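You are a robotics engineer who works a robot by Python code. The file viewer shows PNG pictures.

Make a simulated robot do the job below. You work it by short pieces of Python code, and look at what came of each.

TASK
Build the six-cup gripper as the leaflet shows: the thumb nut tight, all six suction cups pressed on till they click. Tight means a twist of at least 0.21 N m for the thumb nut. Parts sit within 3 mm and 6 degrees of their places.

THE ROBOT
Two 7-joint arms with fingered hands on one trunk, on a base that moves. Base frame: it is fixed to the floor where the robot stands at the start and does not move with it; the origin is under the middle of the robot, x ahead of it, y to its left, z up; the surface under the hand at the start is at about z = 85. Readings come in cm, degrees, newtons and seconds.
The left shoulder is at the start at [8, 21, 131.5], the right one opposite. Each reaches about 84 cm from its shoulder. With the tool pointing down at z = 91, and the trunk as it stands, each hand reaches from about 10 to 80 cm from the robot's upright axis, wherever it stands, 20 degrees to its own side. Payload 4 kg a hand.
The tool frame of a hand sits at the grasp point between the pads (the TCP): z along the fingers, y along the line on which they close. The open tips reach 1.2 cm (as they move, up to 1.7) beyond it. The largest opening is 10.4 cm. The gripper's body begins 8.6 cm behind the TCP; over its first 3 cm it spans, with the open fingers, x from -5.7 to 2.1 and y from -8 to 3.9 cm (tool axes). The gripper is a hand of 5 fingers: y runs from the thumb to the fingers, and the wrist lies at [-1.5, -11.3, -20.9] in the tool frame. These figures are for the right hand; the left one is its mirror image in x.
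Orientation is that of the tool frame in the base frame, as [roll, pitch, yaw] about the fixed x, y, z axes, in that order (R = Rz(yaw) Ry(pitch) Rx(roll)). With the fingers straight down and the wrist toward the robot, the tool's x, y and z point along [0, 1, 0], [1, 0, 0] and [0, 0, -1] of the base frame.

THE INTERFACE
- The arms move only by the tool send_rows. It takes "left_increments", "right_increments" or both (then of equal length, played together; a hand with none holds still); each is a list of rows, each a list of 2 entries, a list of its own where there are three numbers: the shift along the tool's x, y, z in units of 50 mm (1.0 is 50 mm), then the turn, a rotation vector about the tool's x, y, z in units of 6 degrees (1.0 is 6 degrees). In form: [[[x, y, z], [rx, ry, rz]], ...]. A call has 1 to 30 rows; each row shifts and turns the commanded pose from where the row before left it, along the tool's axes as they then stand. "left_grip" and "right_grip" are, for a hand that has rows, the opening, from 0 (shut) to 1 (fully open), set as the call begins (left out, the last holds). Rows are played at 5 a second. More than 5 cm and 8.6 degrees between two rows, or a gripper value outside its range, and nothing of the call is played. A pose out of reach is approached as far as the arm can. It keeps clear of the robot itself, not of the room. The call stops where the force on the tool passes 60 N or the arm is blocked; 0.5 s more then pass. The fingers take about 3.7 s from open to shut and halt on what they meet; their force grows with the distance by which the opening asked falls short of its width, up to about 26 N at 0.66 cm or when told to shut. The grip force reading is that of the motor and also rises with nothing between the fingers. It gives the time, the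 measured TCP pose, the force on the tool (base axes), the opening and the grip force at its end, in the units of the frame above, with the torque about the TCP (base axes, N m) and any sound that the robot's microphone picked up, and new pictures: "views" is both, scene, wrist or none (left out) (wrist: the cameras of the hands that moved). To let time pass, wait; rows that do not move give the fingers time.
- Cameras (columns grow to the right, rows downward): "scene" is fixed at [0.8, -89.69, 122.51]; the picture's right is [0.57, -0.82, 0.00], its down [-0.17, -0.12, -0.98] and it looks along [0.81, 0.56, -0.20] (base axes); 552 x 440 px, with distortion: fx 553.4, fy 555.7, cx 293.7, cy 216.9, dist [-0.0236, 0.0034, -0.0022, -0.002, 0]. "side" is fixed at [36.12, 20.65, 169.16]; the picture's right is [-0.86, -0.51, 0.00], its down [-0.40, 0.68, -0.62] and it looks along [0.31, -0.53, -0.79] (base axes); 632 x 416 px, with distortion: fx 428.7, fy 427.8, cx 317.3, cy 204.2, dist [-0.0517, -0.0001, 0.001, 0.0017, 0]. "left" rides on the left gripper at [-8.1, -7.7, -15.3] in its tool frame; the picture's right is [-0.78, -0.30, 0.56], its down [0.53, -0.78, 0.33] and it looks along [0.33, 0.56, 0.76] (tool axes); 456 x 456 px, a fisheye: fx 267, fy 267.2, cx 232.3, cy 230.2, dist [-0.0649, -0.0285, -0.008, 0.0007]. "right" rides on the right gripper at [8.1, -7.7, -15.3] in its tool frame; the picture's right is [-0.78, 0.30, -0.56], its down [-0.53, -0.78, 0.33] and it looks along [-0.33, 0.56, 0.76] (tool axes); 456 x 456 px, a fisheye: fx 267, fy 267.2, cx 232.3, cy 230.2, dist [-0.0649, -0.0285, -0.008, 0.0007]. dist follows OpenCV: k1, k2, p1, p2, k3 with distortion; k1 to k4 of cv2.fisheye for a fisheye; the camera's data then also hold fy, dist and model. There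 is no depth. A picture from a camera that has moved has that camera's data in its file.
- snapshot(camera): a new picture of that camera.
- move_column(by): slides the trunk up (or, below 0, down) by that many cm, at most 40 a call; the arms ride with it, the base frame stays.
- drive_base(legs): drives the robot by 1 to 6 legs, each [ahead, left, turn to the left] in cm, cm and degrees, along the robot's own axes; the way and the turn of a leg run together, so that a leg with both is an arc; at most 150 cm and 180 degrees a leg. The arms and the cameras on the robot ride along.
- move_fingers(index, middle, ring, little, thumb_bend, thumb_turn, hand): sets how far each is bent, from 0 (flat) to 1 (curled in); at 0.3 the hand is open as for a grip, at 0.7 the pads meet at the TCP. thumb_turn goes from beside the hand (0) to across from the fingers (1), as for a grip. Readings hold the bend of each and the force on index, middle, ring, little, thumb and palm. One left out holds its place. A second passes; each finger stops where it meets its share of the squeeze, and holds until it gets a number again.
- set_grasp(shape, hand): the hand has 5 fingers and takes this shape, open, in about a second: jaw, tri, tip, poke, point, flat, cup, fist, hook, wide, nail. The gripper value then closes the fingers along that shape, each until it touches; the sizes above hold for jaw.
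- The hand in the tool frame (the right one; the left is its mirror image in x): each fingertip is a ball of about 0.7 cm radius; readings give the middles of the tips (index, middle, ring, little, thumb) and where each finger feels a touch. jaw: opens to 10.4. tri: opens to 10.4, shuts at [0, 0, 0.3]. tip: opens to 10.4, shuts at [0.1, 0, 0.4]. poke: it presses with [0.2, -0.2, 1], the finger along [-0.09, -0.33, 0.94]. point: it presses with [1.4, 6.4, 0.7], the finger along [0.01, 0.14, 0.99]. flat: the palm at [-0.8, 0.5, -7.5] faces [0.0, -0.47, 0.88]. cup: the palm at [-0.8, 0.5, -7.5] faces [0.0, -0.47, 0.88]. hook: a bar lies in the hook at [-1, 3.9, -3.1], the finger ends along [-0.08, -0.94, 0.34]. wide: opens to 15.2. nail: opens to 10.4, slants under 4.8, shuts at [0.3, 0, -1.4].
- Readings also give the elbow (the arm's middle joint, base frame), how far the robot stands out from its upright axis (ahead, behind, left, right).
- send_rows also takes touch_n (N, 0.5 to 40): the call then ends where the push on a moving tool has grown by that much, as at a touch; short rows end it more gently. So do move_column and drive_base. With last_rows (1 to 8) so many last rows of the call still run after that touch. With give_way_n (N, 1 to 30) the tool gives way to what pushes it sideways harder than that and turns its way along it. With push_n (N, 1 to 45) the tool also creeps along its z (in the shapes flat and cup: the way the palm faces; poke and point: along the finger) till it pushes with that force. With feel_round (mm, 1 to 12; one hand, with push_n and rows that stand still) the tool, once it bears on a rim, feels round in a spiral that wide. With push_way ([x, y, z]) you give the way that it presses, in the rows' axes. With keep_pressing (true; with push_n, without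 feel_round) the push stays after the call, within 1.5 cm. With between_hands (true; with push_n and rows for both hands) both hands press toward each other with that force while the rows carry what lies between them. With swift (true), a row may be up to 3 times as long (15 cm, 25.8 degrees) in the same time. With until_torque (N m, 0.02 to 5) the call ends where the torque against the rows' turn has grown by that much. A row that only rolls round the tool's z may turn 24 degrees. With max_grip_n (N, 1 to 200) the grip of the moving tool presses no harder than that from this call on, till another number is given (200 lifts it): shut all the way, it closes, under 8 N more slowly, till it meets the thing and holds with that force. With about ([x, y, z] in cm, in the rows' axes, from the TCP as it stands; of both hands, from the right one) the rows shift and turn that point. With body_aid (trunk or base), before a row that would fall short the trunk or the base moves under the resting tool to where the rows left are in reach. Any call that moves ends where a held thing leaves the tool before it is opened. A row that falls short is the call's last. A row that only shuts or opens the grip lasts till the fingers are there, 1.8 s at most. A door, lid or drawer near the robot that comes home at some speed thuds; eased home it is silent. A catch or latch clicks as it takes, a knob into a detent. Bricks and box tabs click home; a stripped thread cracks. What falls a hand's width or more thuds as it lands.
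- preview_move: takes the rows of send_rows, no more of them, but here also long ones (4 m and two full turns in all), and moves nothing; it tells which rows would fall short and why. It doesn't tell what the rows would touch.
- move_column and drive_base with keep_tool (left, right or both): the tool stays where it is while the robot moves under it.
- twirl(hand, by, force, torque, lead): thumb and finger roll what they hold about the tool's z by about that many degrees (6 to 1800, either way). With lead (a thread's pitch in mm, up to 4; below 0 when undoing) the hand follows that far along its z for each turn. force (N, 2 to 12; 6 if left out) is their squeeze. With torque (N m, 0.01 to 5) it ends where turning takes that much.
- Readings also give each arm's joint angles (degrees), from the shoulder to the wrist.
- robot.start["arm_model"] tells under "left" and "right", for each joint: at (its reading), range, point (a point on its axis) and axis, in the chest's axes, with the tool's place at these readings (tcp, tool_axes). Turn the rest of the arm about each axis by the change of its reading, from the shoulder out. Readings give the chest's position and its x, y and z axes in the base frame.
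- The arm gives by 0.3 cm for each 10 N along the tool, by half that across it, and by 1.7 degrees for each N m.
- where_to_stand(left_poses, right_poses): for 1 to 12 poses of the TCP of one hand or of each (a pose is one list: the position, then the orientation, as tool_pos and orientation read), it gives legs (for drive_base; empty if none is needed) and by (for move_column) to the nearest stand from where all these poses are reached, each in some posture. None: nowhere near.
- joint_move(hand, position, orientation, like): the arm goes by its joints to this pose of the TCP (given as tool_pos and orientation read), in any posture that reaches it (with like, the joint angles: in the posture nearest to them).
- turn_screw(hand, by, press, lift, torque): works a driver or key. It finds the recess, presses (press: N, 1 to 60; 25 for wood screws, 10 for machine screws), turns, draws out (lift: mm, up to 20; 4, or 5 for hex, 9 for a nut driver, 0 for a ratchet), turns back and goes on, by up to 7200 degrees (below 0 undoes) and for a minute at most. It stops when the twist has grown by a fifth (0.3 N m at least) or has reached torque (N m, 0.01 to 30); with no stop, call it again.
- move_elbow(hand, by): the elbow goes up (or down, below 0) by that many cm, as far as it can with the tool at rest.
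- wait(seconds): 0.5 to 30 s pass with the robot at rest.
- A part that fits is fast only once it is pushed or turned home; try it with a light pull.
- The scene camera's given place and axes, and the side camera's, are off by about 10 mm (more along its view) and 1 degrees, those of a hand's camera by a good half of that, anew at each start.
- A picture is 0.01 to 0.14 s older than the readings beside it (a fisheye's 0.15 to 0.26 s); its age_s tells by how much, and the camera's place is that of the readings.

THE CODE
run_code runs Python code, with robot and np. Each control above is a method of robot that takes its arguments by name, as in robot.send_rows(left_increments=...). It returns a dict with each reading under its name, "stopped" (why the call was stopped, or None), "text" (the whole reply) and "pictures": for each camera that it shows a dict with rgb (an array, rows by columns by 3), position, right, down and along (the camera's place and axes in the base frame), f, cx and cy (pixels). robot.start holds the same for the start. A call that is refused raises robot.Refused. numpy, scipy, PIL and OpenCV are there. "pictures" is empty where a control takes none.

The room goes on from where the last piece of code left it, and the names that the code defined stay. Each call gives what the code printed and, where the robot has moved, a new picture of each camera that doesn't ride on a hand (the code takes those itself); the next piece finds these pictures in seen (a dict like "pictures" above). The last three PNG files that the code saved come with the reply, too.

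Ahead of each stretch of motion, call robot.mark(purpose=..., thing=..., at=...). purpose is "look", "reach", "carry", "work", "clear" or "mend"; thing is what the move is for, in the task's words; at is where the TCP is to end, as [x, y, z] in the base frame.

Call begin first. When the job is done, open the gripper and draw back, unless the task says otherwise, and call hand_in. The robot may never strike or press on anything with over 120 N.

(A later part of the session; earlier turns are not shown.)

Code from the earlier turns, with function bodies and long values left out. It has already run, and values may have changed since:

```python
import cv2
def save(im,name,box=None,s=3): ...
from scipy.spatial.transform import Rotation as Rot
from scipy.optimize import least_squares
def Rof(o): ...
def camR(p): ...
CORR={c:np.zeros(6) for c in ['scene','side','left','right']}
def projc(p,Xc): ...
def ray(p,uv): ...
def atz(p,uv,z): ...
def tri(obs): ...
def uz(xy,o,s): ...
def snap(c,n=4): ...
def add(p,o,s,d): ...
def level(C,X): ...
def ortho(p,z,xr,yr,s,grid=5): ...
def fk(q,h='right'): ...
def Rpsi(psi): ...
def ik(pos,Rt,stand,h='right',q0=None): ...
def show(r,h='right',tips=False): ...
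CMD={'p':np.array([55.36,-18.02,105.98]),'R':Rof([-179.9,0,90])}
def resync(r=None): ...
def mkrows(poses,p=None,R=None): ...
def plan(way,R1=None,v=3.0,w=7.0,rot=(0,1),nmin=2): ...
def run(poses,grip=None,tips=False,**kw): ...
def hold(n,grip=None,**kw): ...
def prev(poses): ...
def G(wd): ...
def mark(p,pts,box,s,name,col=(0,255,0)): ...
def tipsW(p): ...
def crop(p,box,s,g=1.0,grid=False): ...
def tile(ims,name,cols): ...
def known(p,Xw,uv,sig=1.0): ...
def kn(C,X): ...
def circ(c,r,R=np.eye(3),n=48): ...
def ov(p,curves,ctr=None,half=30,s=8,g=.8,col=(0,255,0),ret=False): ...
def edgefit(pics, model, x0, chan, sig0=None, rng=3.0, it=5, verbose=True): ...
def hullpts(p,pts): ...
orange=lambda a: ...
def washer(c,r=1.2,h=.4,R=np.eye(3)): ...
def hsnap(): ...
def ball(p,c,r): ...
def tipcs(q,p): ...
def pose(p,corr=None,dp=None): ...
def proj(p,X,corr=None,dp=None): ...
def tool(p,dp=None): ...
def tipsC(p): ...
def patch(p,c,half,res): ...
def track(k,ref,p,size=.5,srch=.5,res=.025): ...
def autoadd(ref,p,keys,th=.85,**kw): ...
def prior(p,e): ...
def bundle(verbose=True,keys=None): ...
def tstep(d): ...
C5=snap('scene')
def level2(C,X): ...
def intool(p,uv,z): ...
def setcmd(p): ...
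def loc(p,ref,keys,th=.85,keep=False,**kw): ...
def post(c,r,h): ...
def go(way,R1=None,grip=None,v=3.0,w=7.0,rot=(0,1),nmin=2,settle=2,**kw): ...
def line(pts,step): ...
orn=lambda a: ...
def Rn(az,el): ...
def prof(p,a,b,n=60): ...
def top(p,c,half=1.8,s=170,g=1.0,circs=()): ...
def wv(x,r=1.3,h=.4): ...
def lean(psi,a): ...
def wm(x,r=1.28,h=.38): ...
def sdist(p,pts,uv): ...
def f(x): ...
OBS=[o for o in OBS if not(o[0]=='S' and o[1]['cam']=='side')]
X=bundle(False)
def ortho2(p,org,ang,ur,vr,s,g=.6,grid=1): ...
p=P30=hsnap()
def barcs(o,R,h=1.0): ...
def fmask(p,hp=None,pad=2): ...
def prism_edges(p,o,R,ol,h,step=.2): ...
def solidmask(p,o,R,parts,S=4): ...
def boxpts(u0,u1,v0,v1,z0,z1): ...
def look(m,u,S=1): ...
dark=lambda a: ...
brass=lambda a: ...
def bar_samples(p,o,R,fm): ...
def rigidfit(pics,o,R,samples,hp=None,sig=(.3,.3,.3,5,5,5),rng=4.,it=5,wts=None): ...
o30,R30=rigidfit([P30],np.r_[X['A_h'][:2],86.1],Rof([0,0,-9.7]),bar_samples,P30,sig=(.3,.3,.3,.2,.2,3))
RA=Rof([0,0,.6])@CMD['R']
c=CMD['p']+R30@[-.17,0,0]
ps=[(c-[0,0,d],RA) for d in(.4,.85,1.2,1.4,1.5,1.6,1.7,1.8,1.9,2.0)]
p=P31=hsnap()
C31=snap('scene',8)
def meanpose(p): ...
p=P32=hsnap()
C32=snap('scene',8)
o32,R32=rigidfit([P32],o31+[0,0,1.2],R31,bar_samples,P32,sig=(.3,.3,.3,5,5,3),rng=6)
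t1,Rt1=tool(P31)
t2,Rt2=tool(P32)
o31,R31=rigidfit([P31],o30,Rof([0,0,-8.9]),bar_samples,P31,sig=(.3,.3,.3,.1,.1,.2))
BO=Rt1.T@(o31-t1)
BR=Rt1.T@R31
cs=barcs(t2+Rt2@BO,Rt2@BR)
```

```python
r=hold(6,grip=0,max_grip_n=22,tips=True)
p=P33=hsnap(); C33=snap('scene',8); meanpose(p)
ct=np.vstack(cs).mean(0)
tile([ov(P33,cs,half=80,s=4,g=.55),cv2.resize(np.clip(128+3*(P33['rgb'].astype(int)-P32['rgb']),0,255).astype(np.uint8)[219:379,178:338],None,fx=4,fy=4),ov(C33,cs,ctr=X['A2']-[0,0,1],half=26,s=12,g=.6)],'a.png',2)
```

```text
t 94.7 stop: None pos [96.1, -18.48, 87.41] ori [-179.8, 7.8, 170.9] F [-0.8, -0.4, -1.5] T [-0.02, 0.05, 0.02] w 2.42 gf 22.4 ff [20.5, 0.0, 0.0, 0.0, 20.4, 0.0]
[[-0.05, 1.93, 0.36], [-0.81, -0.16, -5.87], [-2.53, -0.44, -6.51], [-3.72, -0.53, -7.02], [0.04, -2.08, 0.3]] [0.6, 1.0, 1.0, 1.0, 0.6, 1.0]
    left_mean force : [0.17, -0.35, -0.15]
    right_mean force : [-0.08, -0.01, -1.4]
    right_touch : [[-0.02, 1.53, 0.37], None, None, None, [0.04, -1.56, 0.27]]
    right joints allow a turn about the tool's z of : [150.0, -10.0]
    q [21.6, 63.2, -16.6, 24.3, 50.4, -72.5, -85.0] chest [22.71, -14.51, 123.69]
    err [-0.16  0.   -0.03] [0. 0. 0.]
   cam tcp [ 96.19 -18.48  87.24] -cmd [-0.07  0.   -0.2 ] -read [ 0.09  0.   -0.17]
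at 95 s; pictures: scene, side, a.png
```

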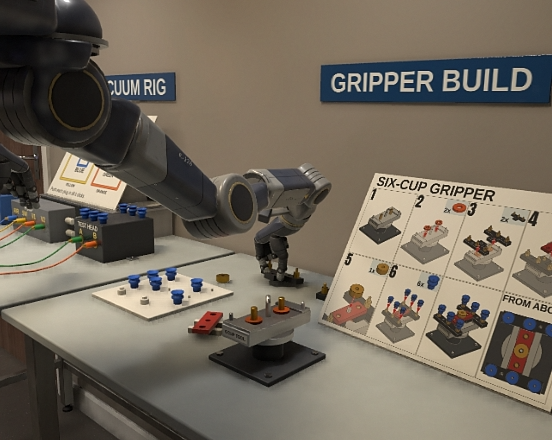

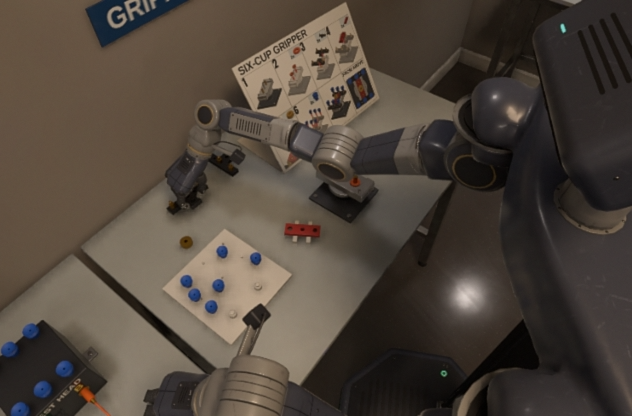

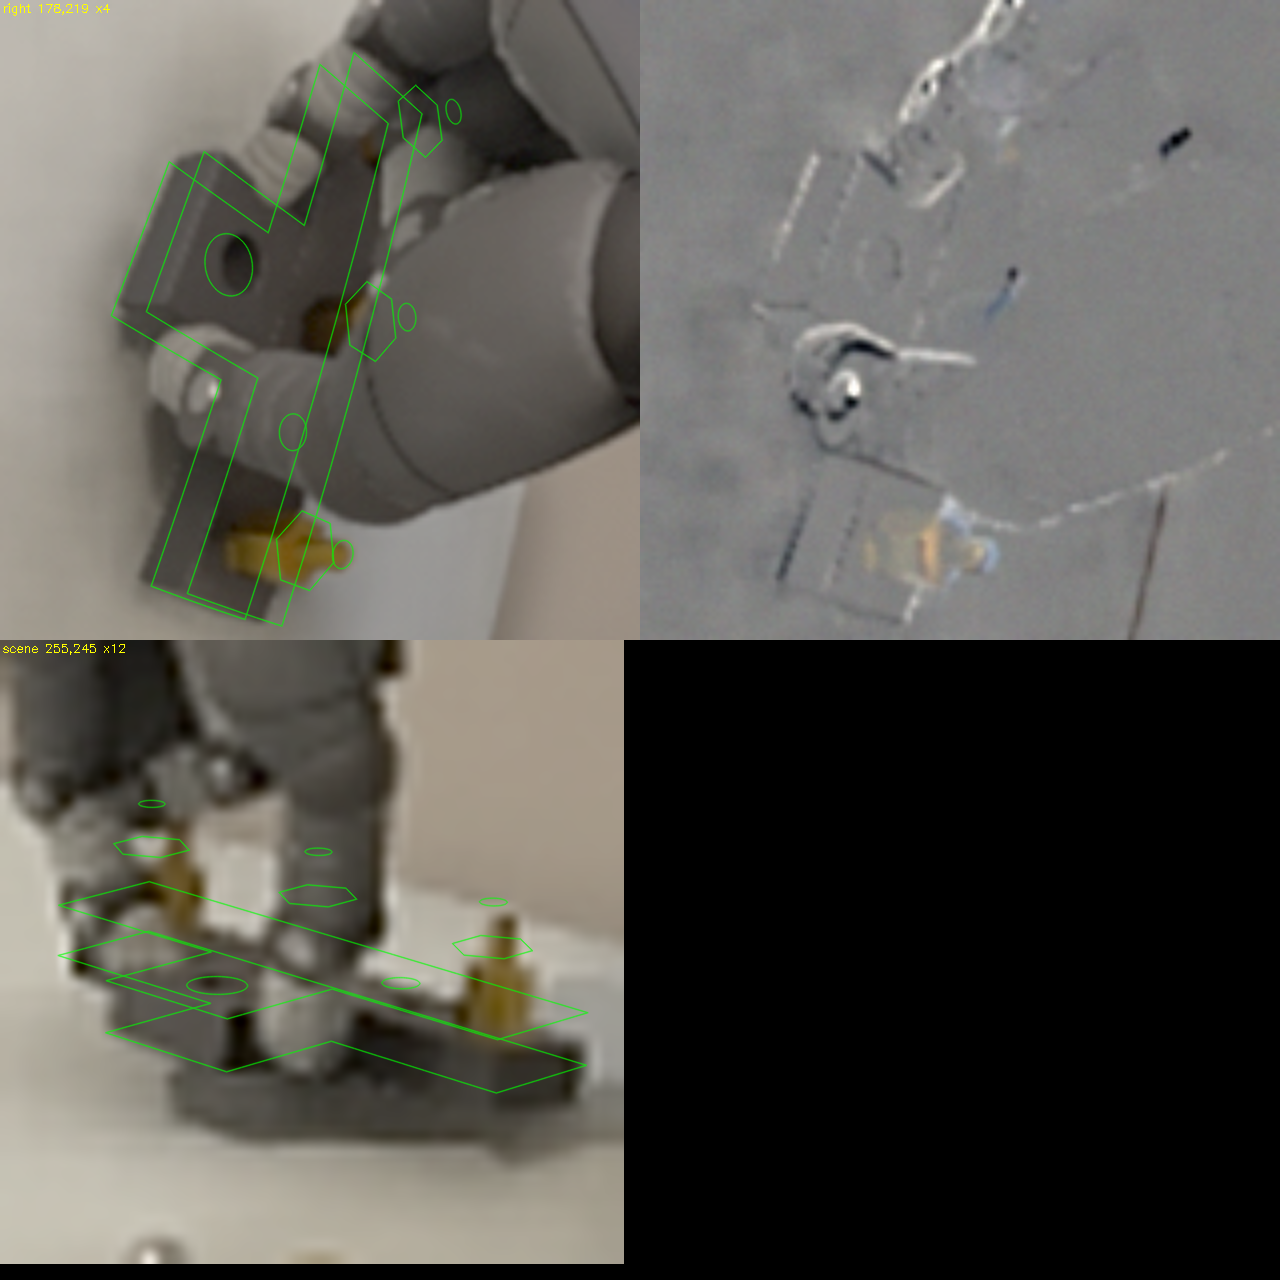

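```python
r=robot.move_column(by=8); show(r)
resync(); CMD['p']=CMD['p']+[.06,0,-.14]
p=P34=hsnap(); C34=snap('scene',8); S34=snap('side',8); meanpose(p)
t,Rt=tool(p)
o,R=rigidfit([P34],t+Rt@BO,Rt@BR@Rof([-2,7,-1.5]),bar_samples,P34,sig=(.1,.1,.1,5,5,3),rng=4)
o,R=rigidfit([P34,C34,S34],t+Rt@BO,Rt@BR@Rof([-2,7,-1.5]),bar_samples,P34,sig=(.3,.3,.3,5,5,3),rng=4)
print(Rt.T@(o-t))
cs=barcs(o,R)
tile([ov(P34,cs,half=80,s=4,g=.55),ov(C34,cs,half=32,s=10,g=.6),ov(S34,cs,half=32,s=10,g=.6)],'a.png',2)
```

```text
t 96.2 stop: None pos [96.17, -18.51, 95.42] ori [-179.8, 7.7, 170.9] F [-0.5, 0.0, -1.0] T [0.02, 0.06, 0.01] w 2.42 gf 22.5 ff [20.4, 0.0, 0.0, 0.0, 20.4, 0.0]
    right_touch : [[-0.03, 1.64, 0.46], None, None, None, [0.01, -1.54, 0.24]]
    q [21.6, 63.2, -16.6, 24.4, 50.4, -72.5, -85.0] chest [22.6, -14.5, 131.59]
   cam tcp [ 96.16 -18.48  95.19] -cmd [-0.07  0.03 -0.09] -read [-0.01  0.03 -0.23]
   fit [ 96.14 -18.42  95.24] rpy [ -1.06   6.44 -10.22] sd [0.04 0.02 0.07 0.59 0.67 0.46] bias [ 0.18 -0.7 ] n [42, 8]
   fit [ 96.32 -18.46  94.98] rpy [ 0.05  5.91 -9.05] sd [0.02 0.02 0.03 0.28 0.4  0.27] bias [ 0.38 -0.37  0.13 -0.4  -0.34 -0.16] n [44, 7, 69, 12, 46, 9]
[-0.07  0.06  0.29]
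at 96 s; pictures: scene, side, a.png
```

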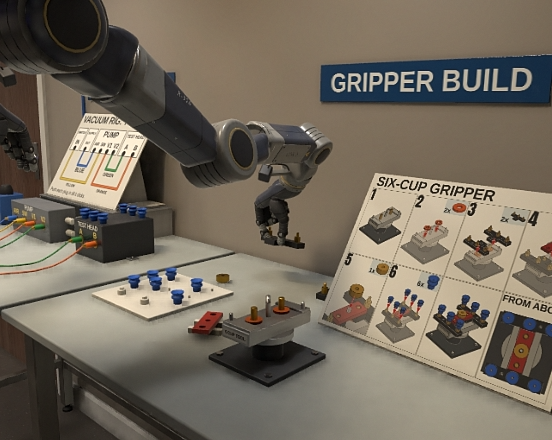

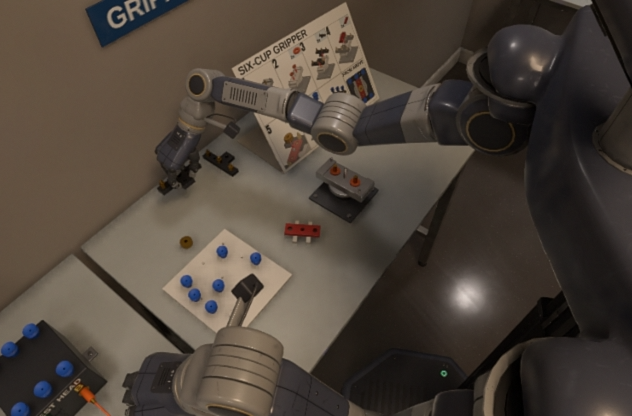

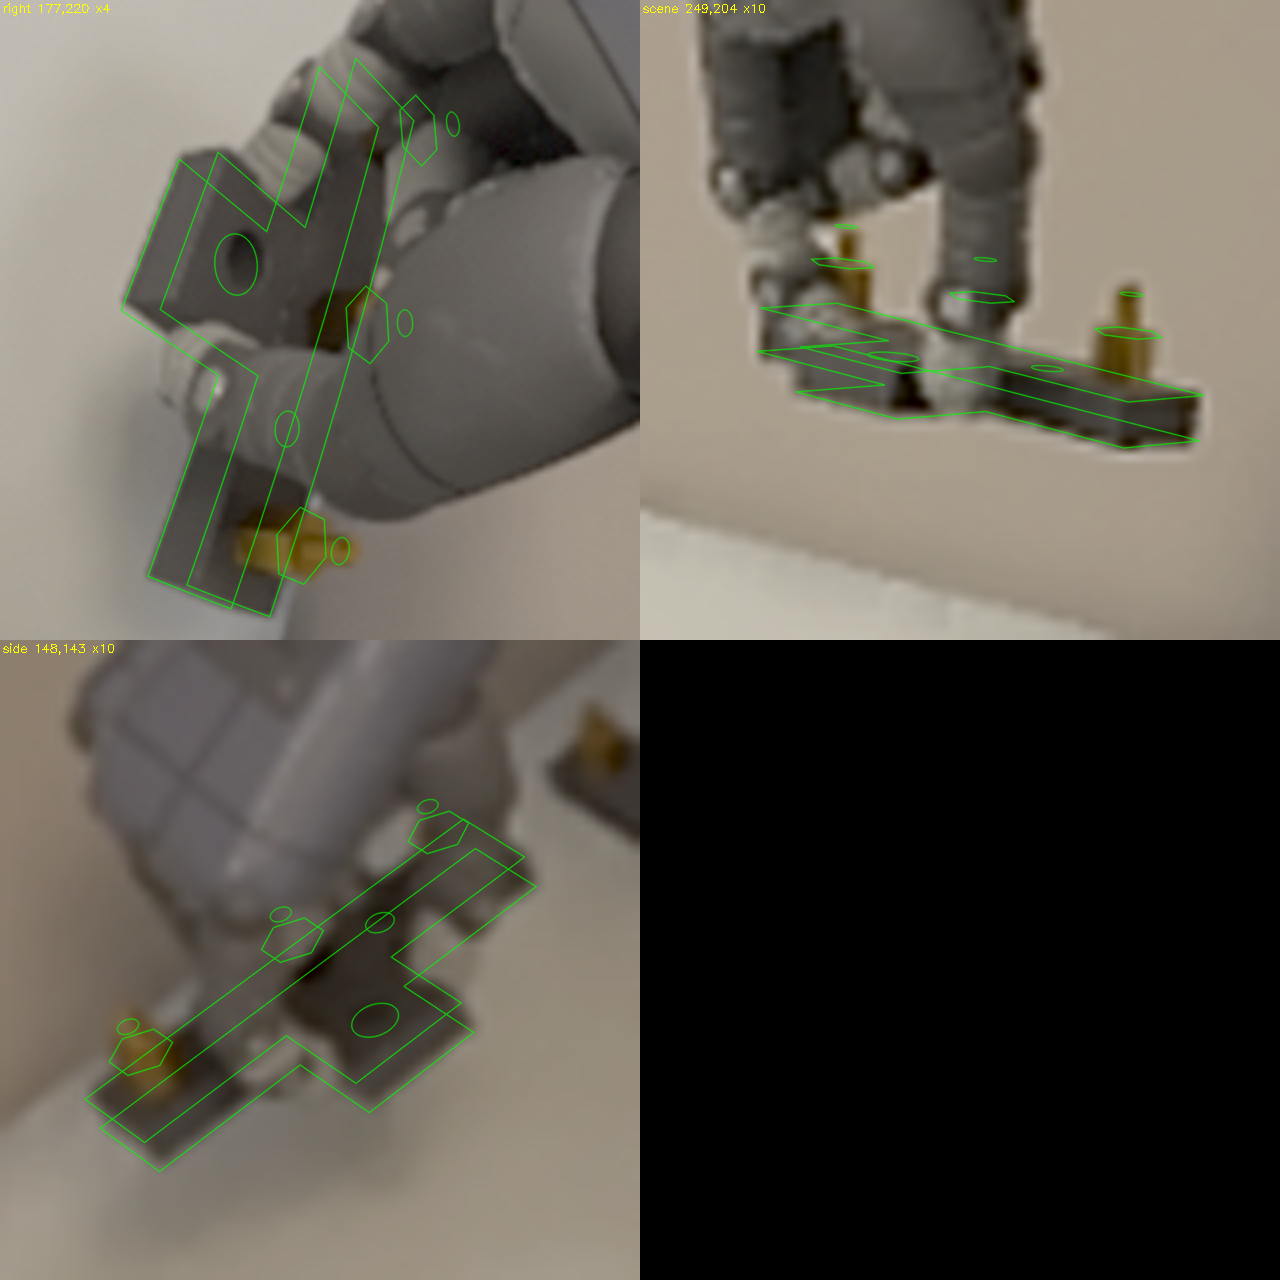

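```python
BO=np.array([.08,.06,.1]); BR=Rt.T@Rof([-.3,6.1,-9.4]); AX=-6.33
def toolfor(o,R): Q=R@BR.T; return np.array(o)-Q@BO,Q
tg,Q=toolfor(np.r_[X['P2'][:2],96.1],Rof([0,0,AX]))
robot.mark(purpose='carry',thing='first cup bar',at=[68.6,-41.0,93.6])
ps=plan([(83,-22,98),(71,-35,99),tg+[0,.3,1.3],tg],Q,v=2.6,rot=(0.1,.8)); prev(ps)
r=run(ps+[ps[-1]]*3,tips=True)
p=P35=hsnap(); C35=snap('scene',8); S35=snap('side',8); meanpose(p)
mark(p,{k:X[k] for k in X if k not in('A1','A2','A3','A_h','Ac1','Ac2','At1','At2','Ad')},(0,0,456,456),3,'a.png')
t,Rt=tool(p); cs=barcs(t+Rt@BO,Rt@BR)
tile([ov(C35,cs,half=40,s=8,g=.6),ov(S35,cs,half=32,s=10,g=.6)],'b.png',2)
```

```text
every row is in reach
right fingertips at the last pose, as now bent (base frame): [[68.8, -39.1, 95.8], [67.8, -41.3, 102.1], [69.2, -41.6, 103.1], [70.3, -41.8, 103.9], [68.3, -43.2, 95.9]]
t 101.5 stop: None pos [68.52, -41.14, 96.2] ori [179.5, 14.1, 174.0] F [-0.3, -0.1, -1.1] T [-0.02, 0.04, -0.06] w 2.45 gf 22.4 ff [20.2, 0.0, 0.0, 0.1, 20.2, 0.0]
[[-0.05, 1.93, 0.36], [-0.81, -0.16, -5.87], [-2.53, -0.44, -6.51], [-3.72, -0.53, -7.02], [0.04, -2.08, 0.3]] [0.6, 1.0, 1.0, 1.0, 0.6, 1.0]
    left_mean force : [0.27, 0.01, -0.12]
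    right_mean force : [-0.24, 0.49, -1.56]
    right_touch : [[0.02, 1.54, 0.43], None, None, None, [0.01, -1.59, 0.31]]
    right joints allow a turn about the tool's z of : [170.0, -170.0]
    q [74.1, 18.6, -19.9, 97.1, 50.5, -114.0, -102.5] chest [22.55, -14.52, 131.56]
    err [ 0.03 -0.09 -0.02] [ 0.36 -0.23  0.07]
   cam tcp [ 68.56 -41.04  96.2 ] -cmd [ 0.07  0.01 -0.02] -read [ 0.04  0.1  -0.  ]
at 102 s; pictures: scene, side, a.png, b.png
```

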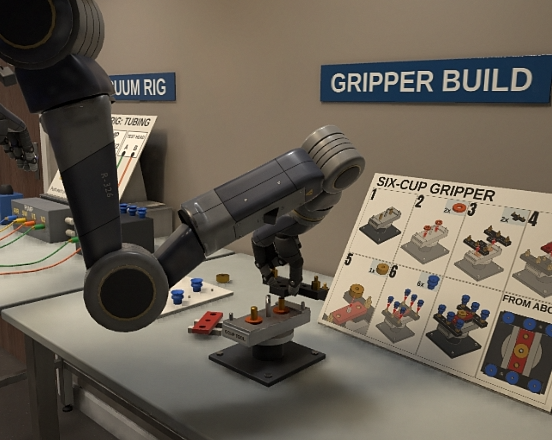

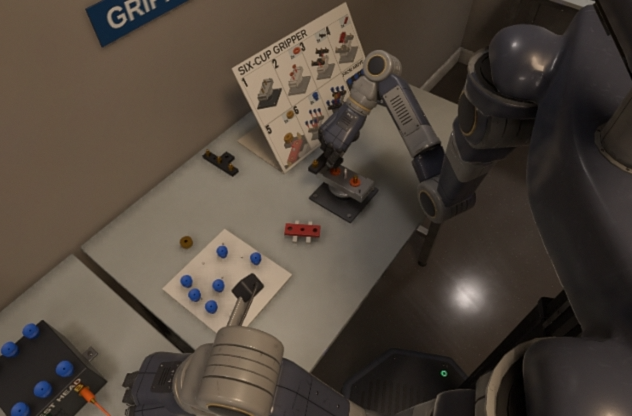

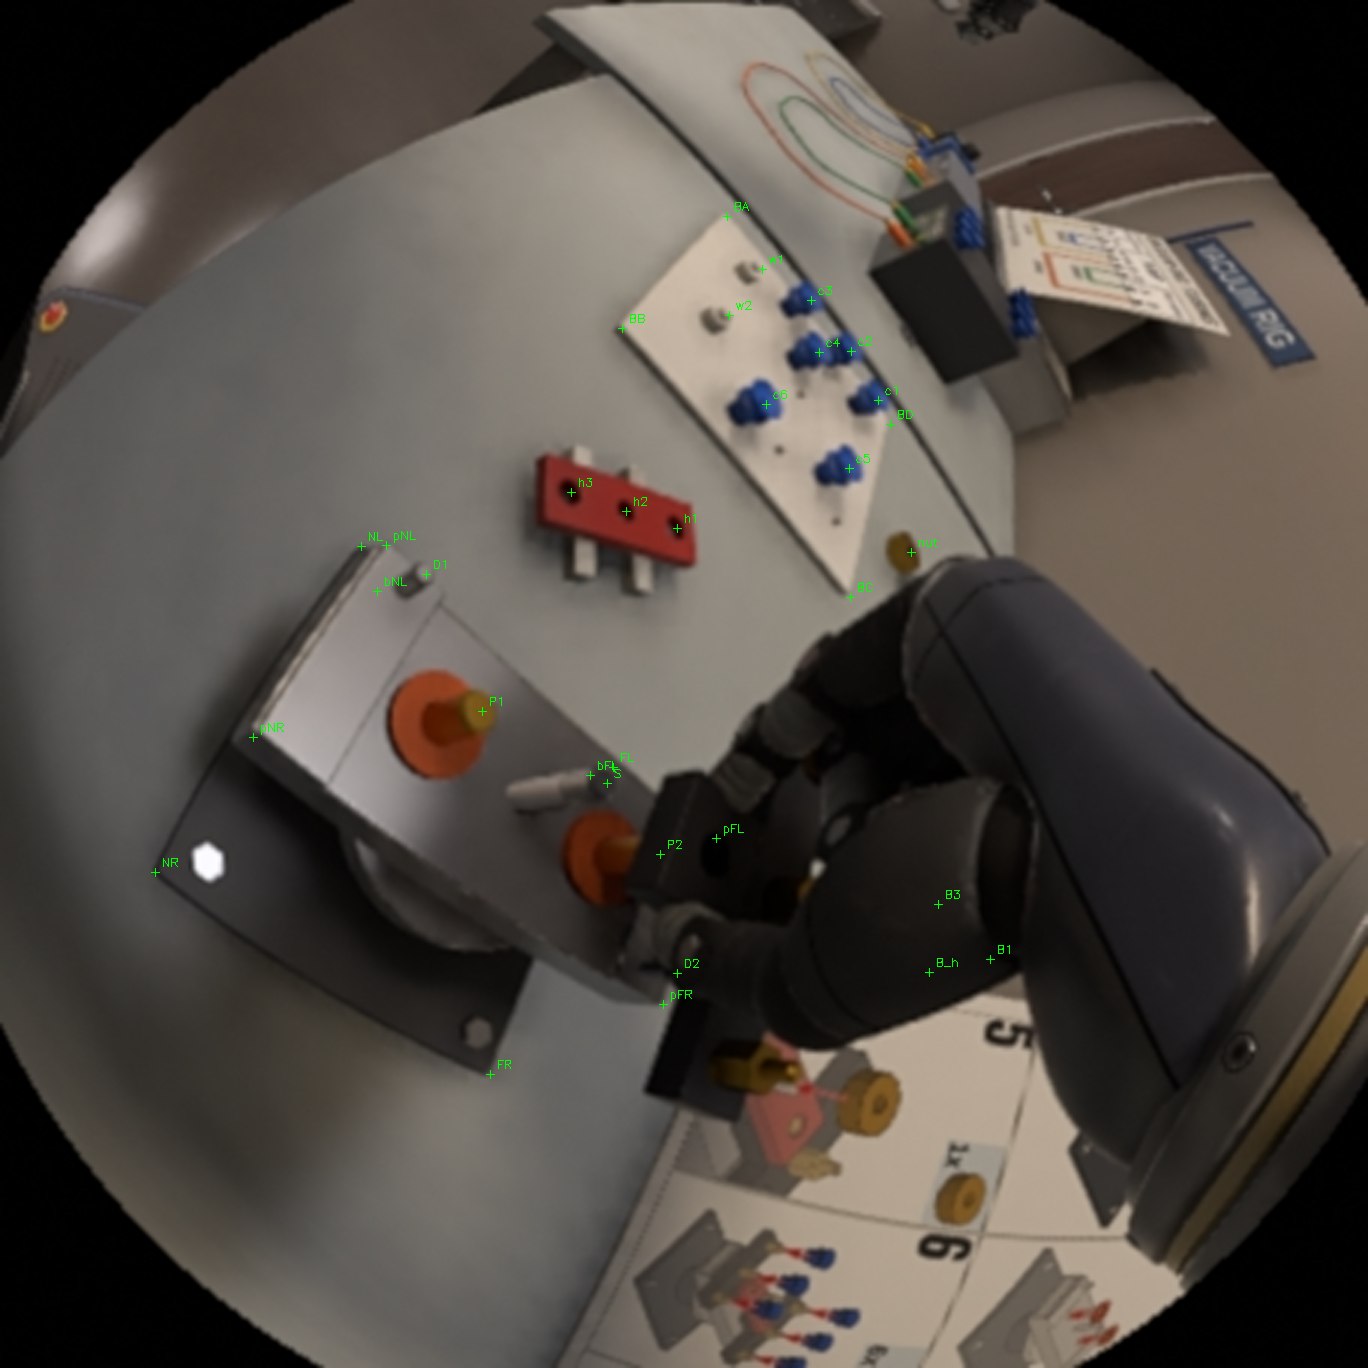

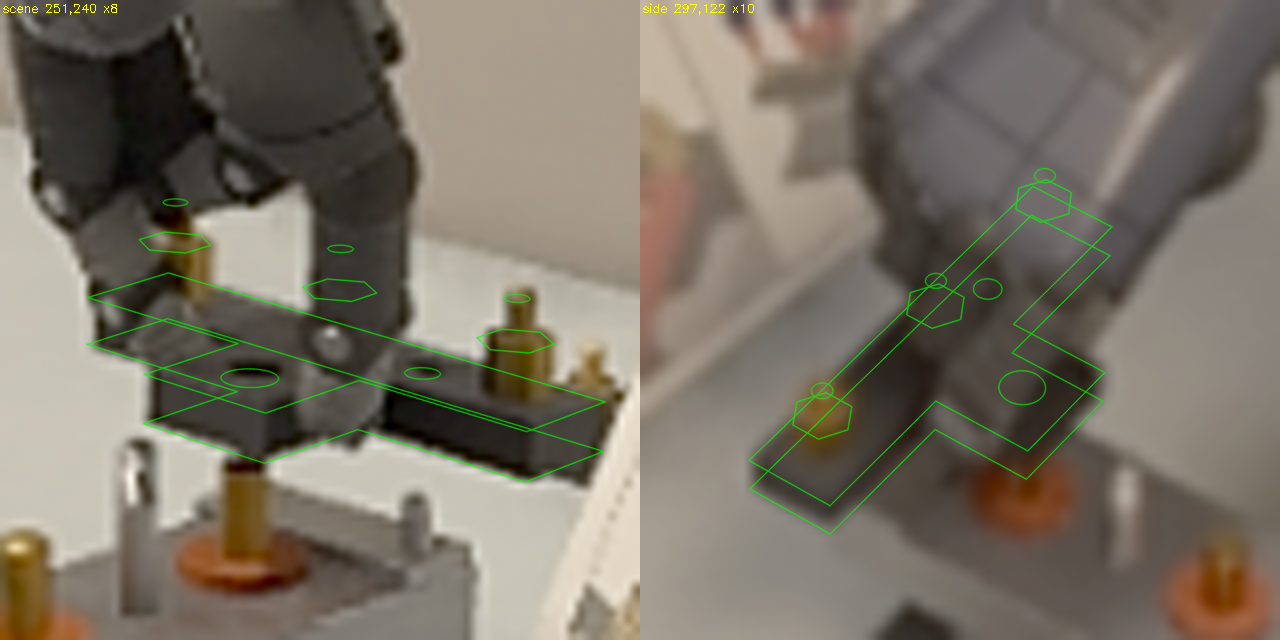

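```python
tile([crop(P35,(110,170,230,310),8,.6)],'a.png',1); tile([crop(P35,(190,240,290,385),8,.45)],'b.png',1)
```

```text
at 102 s; pictures: a.png, b.png
```

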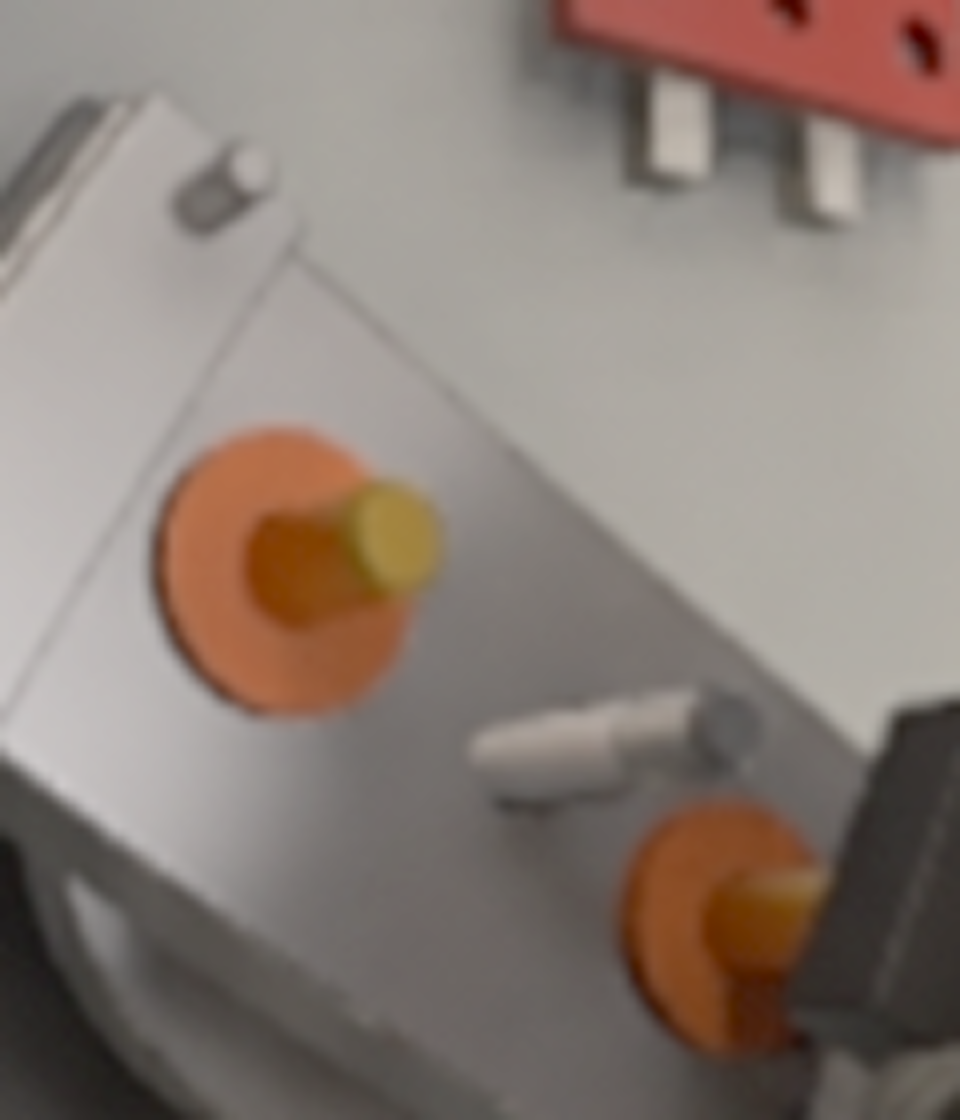

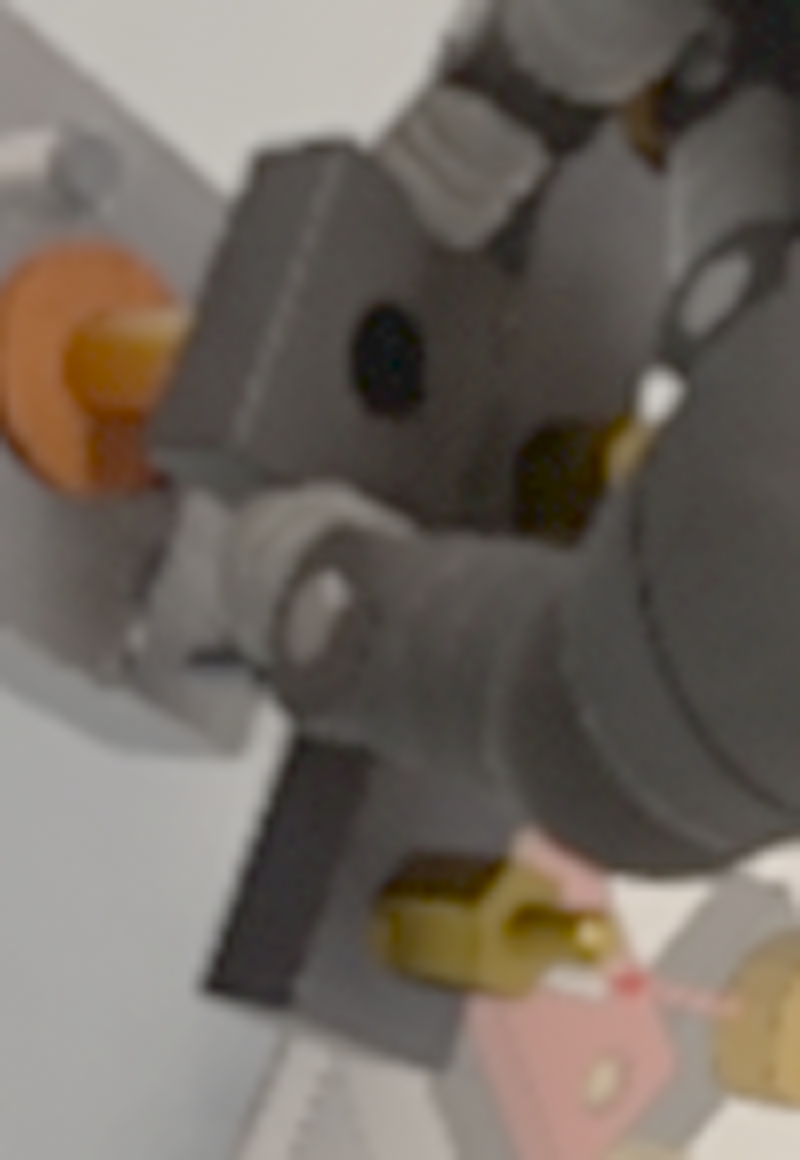

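```python
add(P35,(110,170),8,dict(P1=(397,539),S=(725,728),D1=(251,167),pNL=(158,90)))
add(P35,(0,0),3,dict(NR=(155,874),FR=(490,1073),h3=(570,491),h2=(626,509),h1=(677,527),BB=(622,327),BC=(850,594),BA=(728,212),bNR=(208,862),bFR=(478,1032)))
add(C5,(205,265),9,dict(bNR=(568,985),bFR=(987,783)))
X=bundle(False); print(CORR)
for k in('P1','P2','S','D1','D2','NR','FR','h2','BB'): print(k,X[k],[round(float(np.linalg.norm(proj(p,X[k])-uv)),1) for n,p,uv in OBS if n==k])
print(P35['dp'],tool(P35)[0]-P35['cmd'])
AX=np.degrees(np.arctan2(*(X['P2']-X['P1'])[1::-1])); print(AX,Rof([0,0,AX]).T@(X['D2']-X['P2']))
BP=np.array([(0,0,0),(-1.3,1.6,0),(-1.3,1.6,-1),(-1.3,-1.6,0),(-1.3,-1.6,-1),(1.4,-5.8,-1),(1.4,-5.8,0),(3.8,-5.8,0),(2.6,-4.5,2.2)])
BU=np.array([uz(u,(190,240),8) for u in[(388,360),(345,138),(255,155),(238,455),(153,450),(199,993),(292,1008),(448,1072),(596,938)]])
def pnp(p,P,U,o,R):
    T=lambda x:(o+x[:3],Rot.from_rotvec(np.radians(x[3:6])).as_matrix()@R)
    s=least_squares(lambda x:(proj(p,T(x)[0]+P@T(x)[1].T)-U).ravel(),np.zeros(6),loss='soft_l1',f_scale=.5); o,R=T(s.x)
    print('   pnp',o,Rot.from_matrix(R).as_euler('xyz',degrees=True),np.linalg.norm(s.fun.reshape(-1,2),axis=1)); return o,R
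t,Rt=tool(P35)
o1,R1=pnp(P35,BP,BU,t+Rt@BO,Rt@BR)
def rep(o,R,P,D):
    print('   hole-post',(o+R@[0,0,-1]-X[P]),'hole-dowel',(o+R@[2.6,-2.2,-1]-X[D]))
rep(o1,R1,'P2','D2')
for pics in([P35],[C35,S35],[P35,C35,S35]):
    o,R=rigidfit(pics,o1,R1,bar_samples,P35,sig=(.3,.3,.3,3,3,3),rng=2.5); rep(o,R,'P2','D2')
cs=barcs(o,R); fx=post(X['P2']-[0,0,.1],.5,1.8)+post(X['P1']-[0,0,.1],.5,1.8)+post(X['S'],.38,3.3)+post(X['D2'],.28,1.1)+post(X['D1'],.28,1.1)
ct=X['P2']+[1,0,1]
tile([ov(P35,cs+fx,ctr=ct,half=80,s=4,g=.5),ov(C35,cs+fx,ctr=ct,half=40,s=8,g=.6),ov(S35,cs+fx,ctr=ct,half=32,s=10,g=.6)],'a.png',2)
```

```text
{'scene': array([ 0.41, -1.13,  0.91,  0.55, -0.3 , -1.24]), 'side': array([-0.39, -0.09, -2.4 , -0.47, -0.07,  0.33]), 'left': array([-0.02, -0.79,  0.18,  0.43, -0.08,  0.27]), 'right': array([-0.21, -0.36, -0.01,  0.25, -0.24,  0.06])}
P1 [ 62.45 -40.34  94.35] [0.1, 0.1, 0.4, 0.4, 0.1, 0.2, 0.3, 0.2]
P2 [ 68.44 -41.    94.36] [0.1, 0.1, 0.3, 0.3]
S [ 65.44 -40.67  95.41] [0.5, 0.2, 0.1, 0.5]
D1 [ 60.1  -37.86  93.58] [0.6, 0.5, 0.3, 0.2, 0.4, 0.3]
D2 [ 70.8  -43.48  93.57] [0.4, 0.5, 0.2, 0.4]
NR [ 58.3  -46.39  85.66] [0.1, 0.5, 0.2]
FR [ 71.23 -47.74  85.69] [0.2, 0.0, 0.1]
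h2 [ 68.3  -25.29  86.82] [0.3, 0.1, 0.1, 0.2, 0.3, 0.1, 0.2, 0.1, 0.2, 0.1, 0.2]
BB [ 64.47 -14.41  85.7 ] [0.3, 0.1, 0.2, 0.1, 0.2, 0.5, 0.1, 0.3, 0.3]
[ 0.01 -0.04 -0.03 -0.07  0.03 -0.07] [ 0.08 -0.03 -0.05]
-6.305795036800755 [ 2.62 -2.21 -0.79]
   pnp [ 68.72 -41.06  95.97] [-1.13  1.97 -6.34] [1.02 0.04 1.17 0.42 0.62 0.69 0.54 0.39 1.88]
   hole-post [ 0.24 -0.07  0.62] hole-dowel [ 0.23 -0.06  1.36]
   fit [ 68.79 -40.99  95.71] rpy [-2.11 -2.2  -7.79] sd [0.08 0.03 0.1  1.03 0.93 1.02] bias [ 0.16 -0.31] n [37, 7]
   hole-post [ 0.38 -0.03  0.35] hole-dowel [ 0.3  -0.08  1.32]
   fit [ 68.54 -41.12  96.1 ] rpy [-0.2   1.03 -6.77] sd [0.03 0.03 0.03 0.29 0.51 0.46] bias [ 0.24 -0.44 -0.03 -0.32] n [58, 16, 47, 14]
   hole-post [ 0.08 -0.12  0.74] hole-dowel [ 0.05 -0.13  1.49]
   fit [ 68.54 -41.08  96.06] rpy [ 0.12  0.03 -5.84] sd [0.02 0.01 0.02 0.24 0.41 0.28] bias [ 0.28 -0.73  0.11 -0.34 -0.13 -0.3 ] n [36, 8, 58, 15, 47, 16]
   hole-post [ 0.1  -0.08  0.7 ] hole-dowel [ 0.11 -0.05  1.48]
at 102 s; pictures: a.png
```

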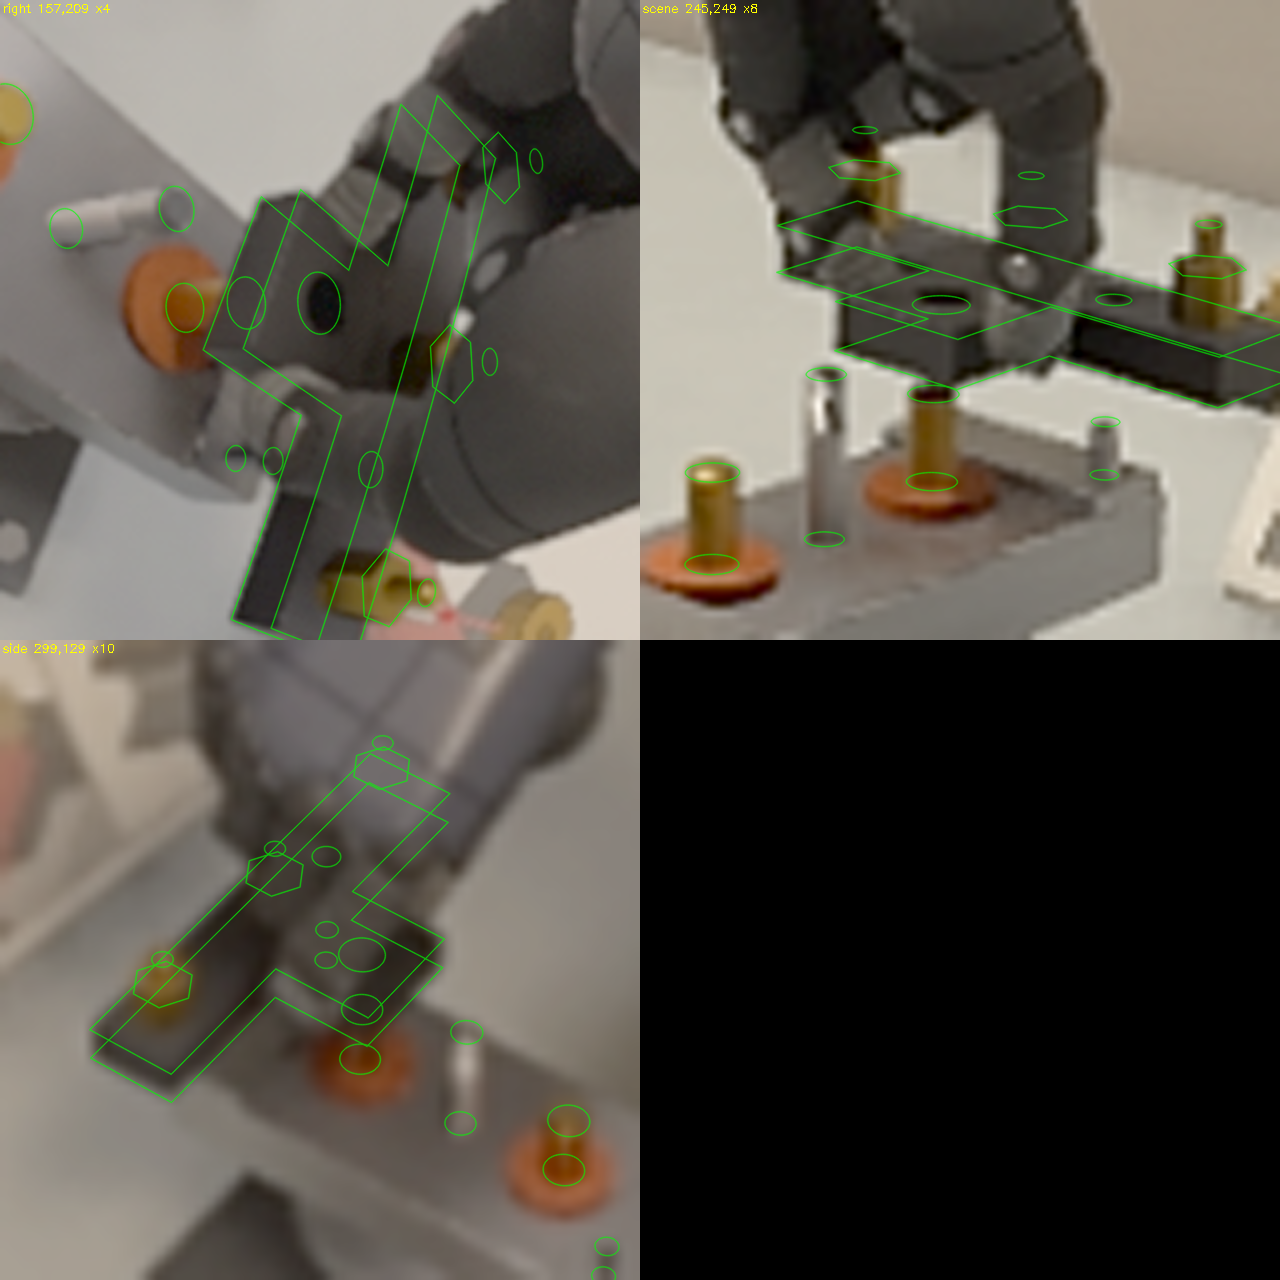

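```python
t,Rt=tool(P35); BO=Rt.T@(o-t); BR=Rt.T@Rof([-.1,.6,-6.2])
r=go([CMD['p']+[-.12,.09,-.45]],v=.3,settle=3)
p=P36=hsnap(); C36=snap('scene',8); S36=snap('side',8)
FK2=['P1','S','D1','NR','FR','h1','h2','h3','BB','BC','bNR','bFR']
loc(P36,P35,FK2)
t,Rt=tool(P36); rep(t+Rt@BO,Rt@BR,'P2','D2')
for pics in([C36,S36],[P36,C36,S36]):
    o,R=rigidfit(pics,t+Rt@BO,Rt@BR,bar_samples,P36,sig=(.3,.3,.3,3,3,3),rng=2.5); rep(o,R,'P2','D2')
cs=barcs(o,R)
tile([ov(P36,cs+fx,ctr=ct,half=80,s=4,g=.5),ov(C36,cs+fx,ctr=ct,half=40,s=8,g=.6)],'a.png',2)
```

```text
t 102.6 stop: None pos [68.32, -41.1, 95.73] ori [179.6, 14.0, 174.1] F [0.3, 0.2, -1.6] T [0.0, 0.0, -0.02] w 2.45 gf 22.2 ff [20.2, 0.0, 0.0, 0.1, 20.2, 0.0]
    left_mean force : [0.13, 0.3, 0.23]
    right_mean force : [-0.13, 0.01, -1.24]
    right_touch : [[-0.01, 1.59, 0.41], None, None, None, [0.09, -1.61, 0.31]]
    right joints allow a turn about the tool's z of : [170.0, -170.0]
    q [74.2, 18.0, -19.9, 97.0, 50.1, -113.6, -103.1] chest [22.55, -14.53, 131.56]
    err [-0.05 -0.14 -0.04] [ 0.28 -0.12  0.14]
   cam tcp [ 68.36 -41.05  95.62] -cmd [-0.02 -0.09 -0.15] -read [ 0.04  0.05 -0.11]
   loc {'P1': 0.1, 'D1': 0.2, 'NR': 0.2, 'FR': 0.1, 'h1': 0.1, 'h2': 0.2, 'h3': 0.0, 'BB': 0.1, 'BC': 0.1, 'bNR': 0.2, 'bFR': 0.1} tcp [ 68.46 -41.06  95.73] -cmd [ 0.09 -0.1  -0.04] -read [ 0.14  0.04 -0.  ] rot [-0.11  0.03 -0.15]
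   hole-post [-0.01 -0.06  0.27] hole-dowel [-0.02 -0.04  1.03]
   fit [ 68.46 -41.07  95.72] rpy [-0.39  1.3  -6.77] sd [0.03 0.03 0.03 0.29 0.54 0.47] bias [ 0.37 -0.52 -0.01 -0.19] n [60, 15, 43, 14]
   hole-post [-0.01 -0.07  0.36] hole-dowel [-0.04 -0.08  1.1 ]
   fit [ 68.47 -41.02  95.66] rpy [ 0.25  0.06 -5.45] sd [0.02 0.02 0.02 0.22 0.43 0.27] bias [ 0.24 -0.46  0.2  -0.31 -0.08 -0.  ] n [33, 4, 62, 14, 46, 11]
   hole-post [ 0.03 -0.01  0.31] hole-dowel [0.05 0.03 1.08]
at 103 s; pictures: scene, side, a.png
```

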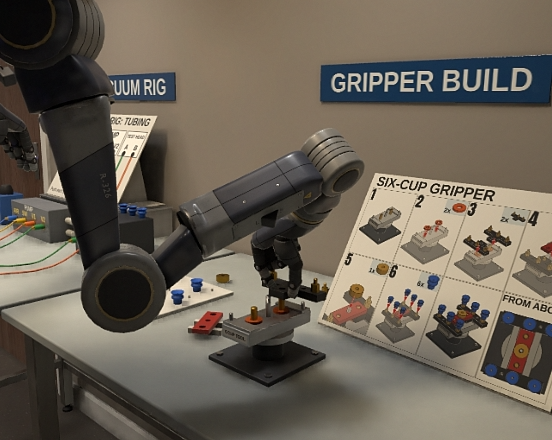

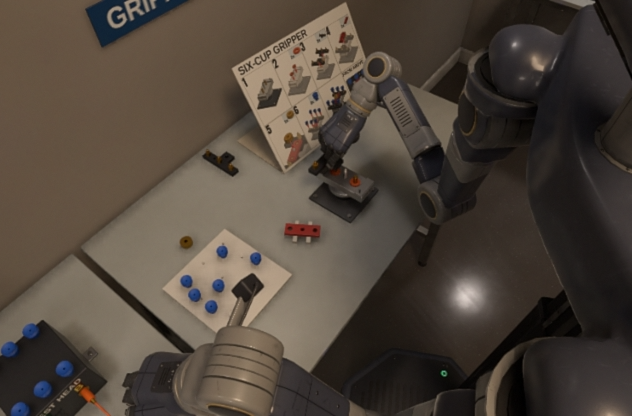

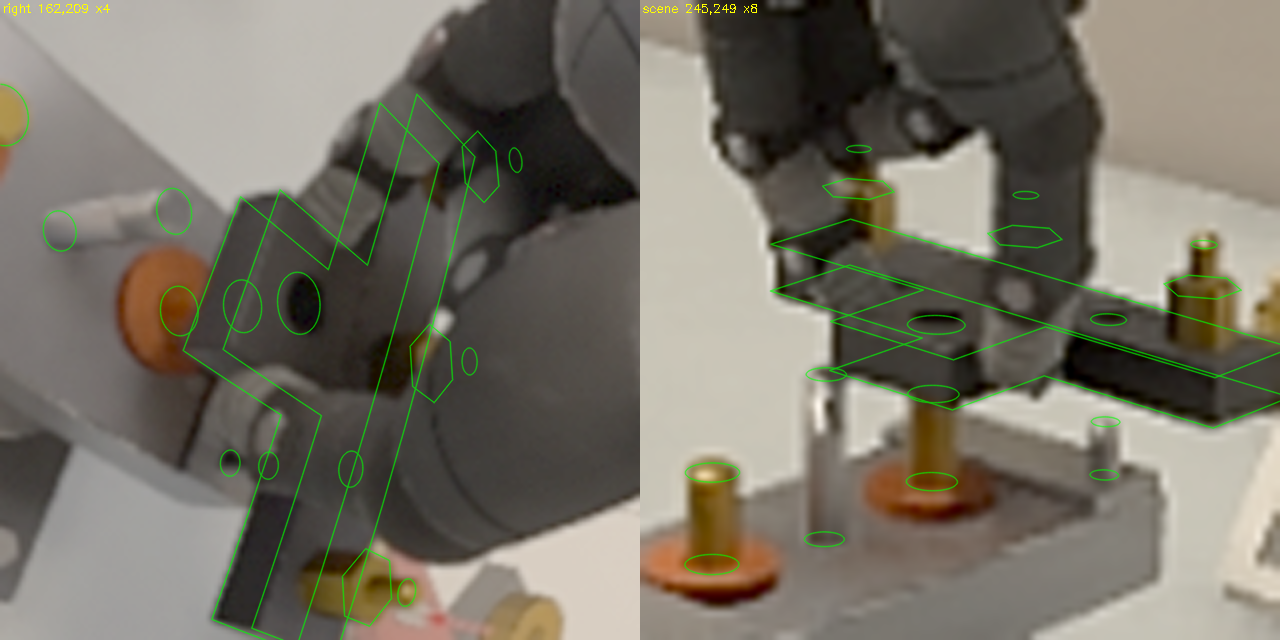

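```python
c=CMD['p']+[0,.04,0]
ps=[(c-[0,0,.12*i],CMD['R']) for i in range(1,21)]
r=run(ps,touch_n=3,tips=True)
p=P37=hsnap(); C37=snap('scene',8); S37=snap('side',8)
loc(P37,P35,FK2)
t,Rt=tool(P37); rep(t+Rt@BO,Rt@BR,'P2','D2')
for pics in([C37,S37],[P37,C37,S37]):
    o,R=rigidfit(pics,t+Rt@BO,Rt@BR,bar_samples,P37,sig=(.3,.3,.3,5,5,3),rng=3); rep(o,R,'P2','D2')
cs=barcs(t+Rt@BO,Rt@BR)
tile([ov(P37,cs+fx,ctr=ct,half=80,s=4,g=.5),ov(C37,cs+fx,ctr=ct,half=40,s=8,g=.6),ov(P37,[],ctr=ct,half=80,s=4,g=.5),ov(C37,[],ctr=ct,half=40,s=8,g=.6)],'a.png',2)
```

```text
t 107.1 stop: stopped in row 20 (right hand): the force on the tool changed by as much as was asked; the commanded pose now lies on the row's line, as far along as the tool got pos [68.39, -40.96, 93.64] ori [179.6, 14.1, 174.0] F [0.5, 0.6, 0.2] T [0.0, -0.01, -0.01] w 2.46 gf 21.8 ff [20.5, 0.0, 0.0, 0.0, 20.4, 0.1]
[[-0.05, 1.93, 0.36], [-0.81, -0.16, -5.87], [-2.53, -0.44, -6.51], [-3.72, -0.53, -7.02], [-0.1, -2.06, 0.36]] [0.6, 1.0, 1.0, 1.0, 0.6, 1.0]
    right_touch : [[0.0, 1.56, 0.41], None, None, None, [-0.07, -1.62, 0.18]]
    right joints allow a turn about the tool's z of : [170.0, -190.0]
    stopped in row 20 (right hand) : the force on the tool changed by as much as was asked; the commanded pose now lies on the row's line, as far along as the tool got
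    q [74.5, 16.0, -20.1, 94.8, 48.1, -111.0, -106.6] chest [22.53, -14.51, 131.56]
    err [ 0.02 -0.04  0.27] [ 0.27 -0.22  0.04]
   cam tcp [ 68.4  -41.04  93.46] -cmd [ 0.01 -0.08 -0.18] -read [ 0.01 -0.08 -0.18]
   loc {'P1': 0.1, 'D1': 0.3, 'NR': 0.2, 'FR': 0.2, 'h1': 0.2, 'h2': 0.0, 'h3': 0.1, 'BB': 0.1, 'BC': 0.5, 'bNR': 0.1, 'bFR': 0.4} tcp [ 68.42 -41.03  93.59] -cmd [ 0.03 -0.07 -0.05] -read [ 0.03 -0.07 -0.05] rot [-0.14 -0.01 -0.17]
   hole-post [-0.05 -0.03 -1.87] hole-dowel [-0.07 -0.01 -1.11]
   fit [ 68.41 -41.04  93.55] rpy [-0.73 -0.83 -6.47] sd [0.03 0.03 0.03 0.32 0.57 0.49] bias [ 0.3  -0.42  0.05 -0.47] n [59, 16, 44, 14]
   hole-post [-0.02 -0.05 -1.8 ] hole-dowel [-0.04 -0.05 -0.95]
   fit [ 68.45 -40.97  93.49] rpy [ 0.   -1.97 -5.19] sd [0.02 0.01 0.03 0.22 0.48 0.25] bias [ 0.27 -0.58  0.18 -0.3  -0.06 -0.26] n [34, 8, 61, 17, 45, 11]
   hole-post [ 0.04  0.03 -1.86] hole-dowel [ 0.07  0.09 -0.99]
at 107 s; pictures: scene, side, a.png
```

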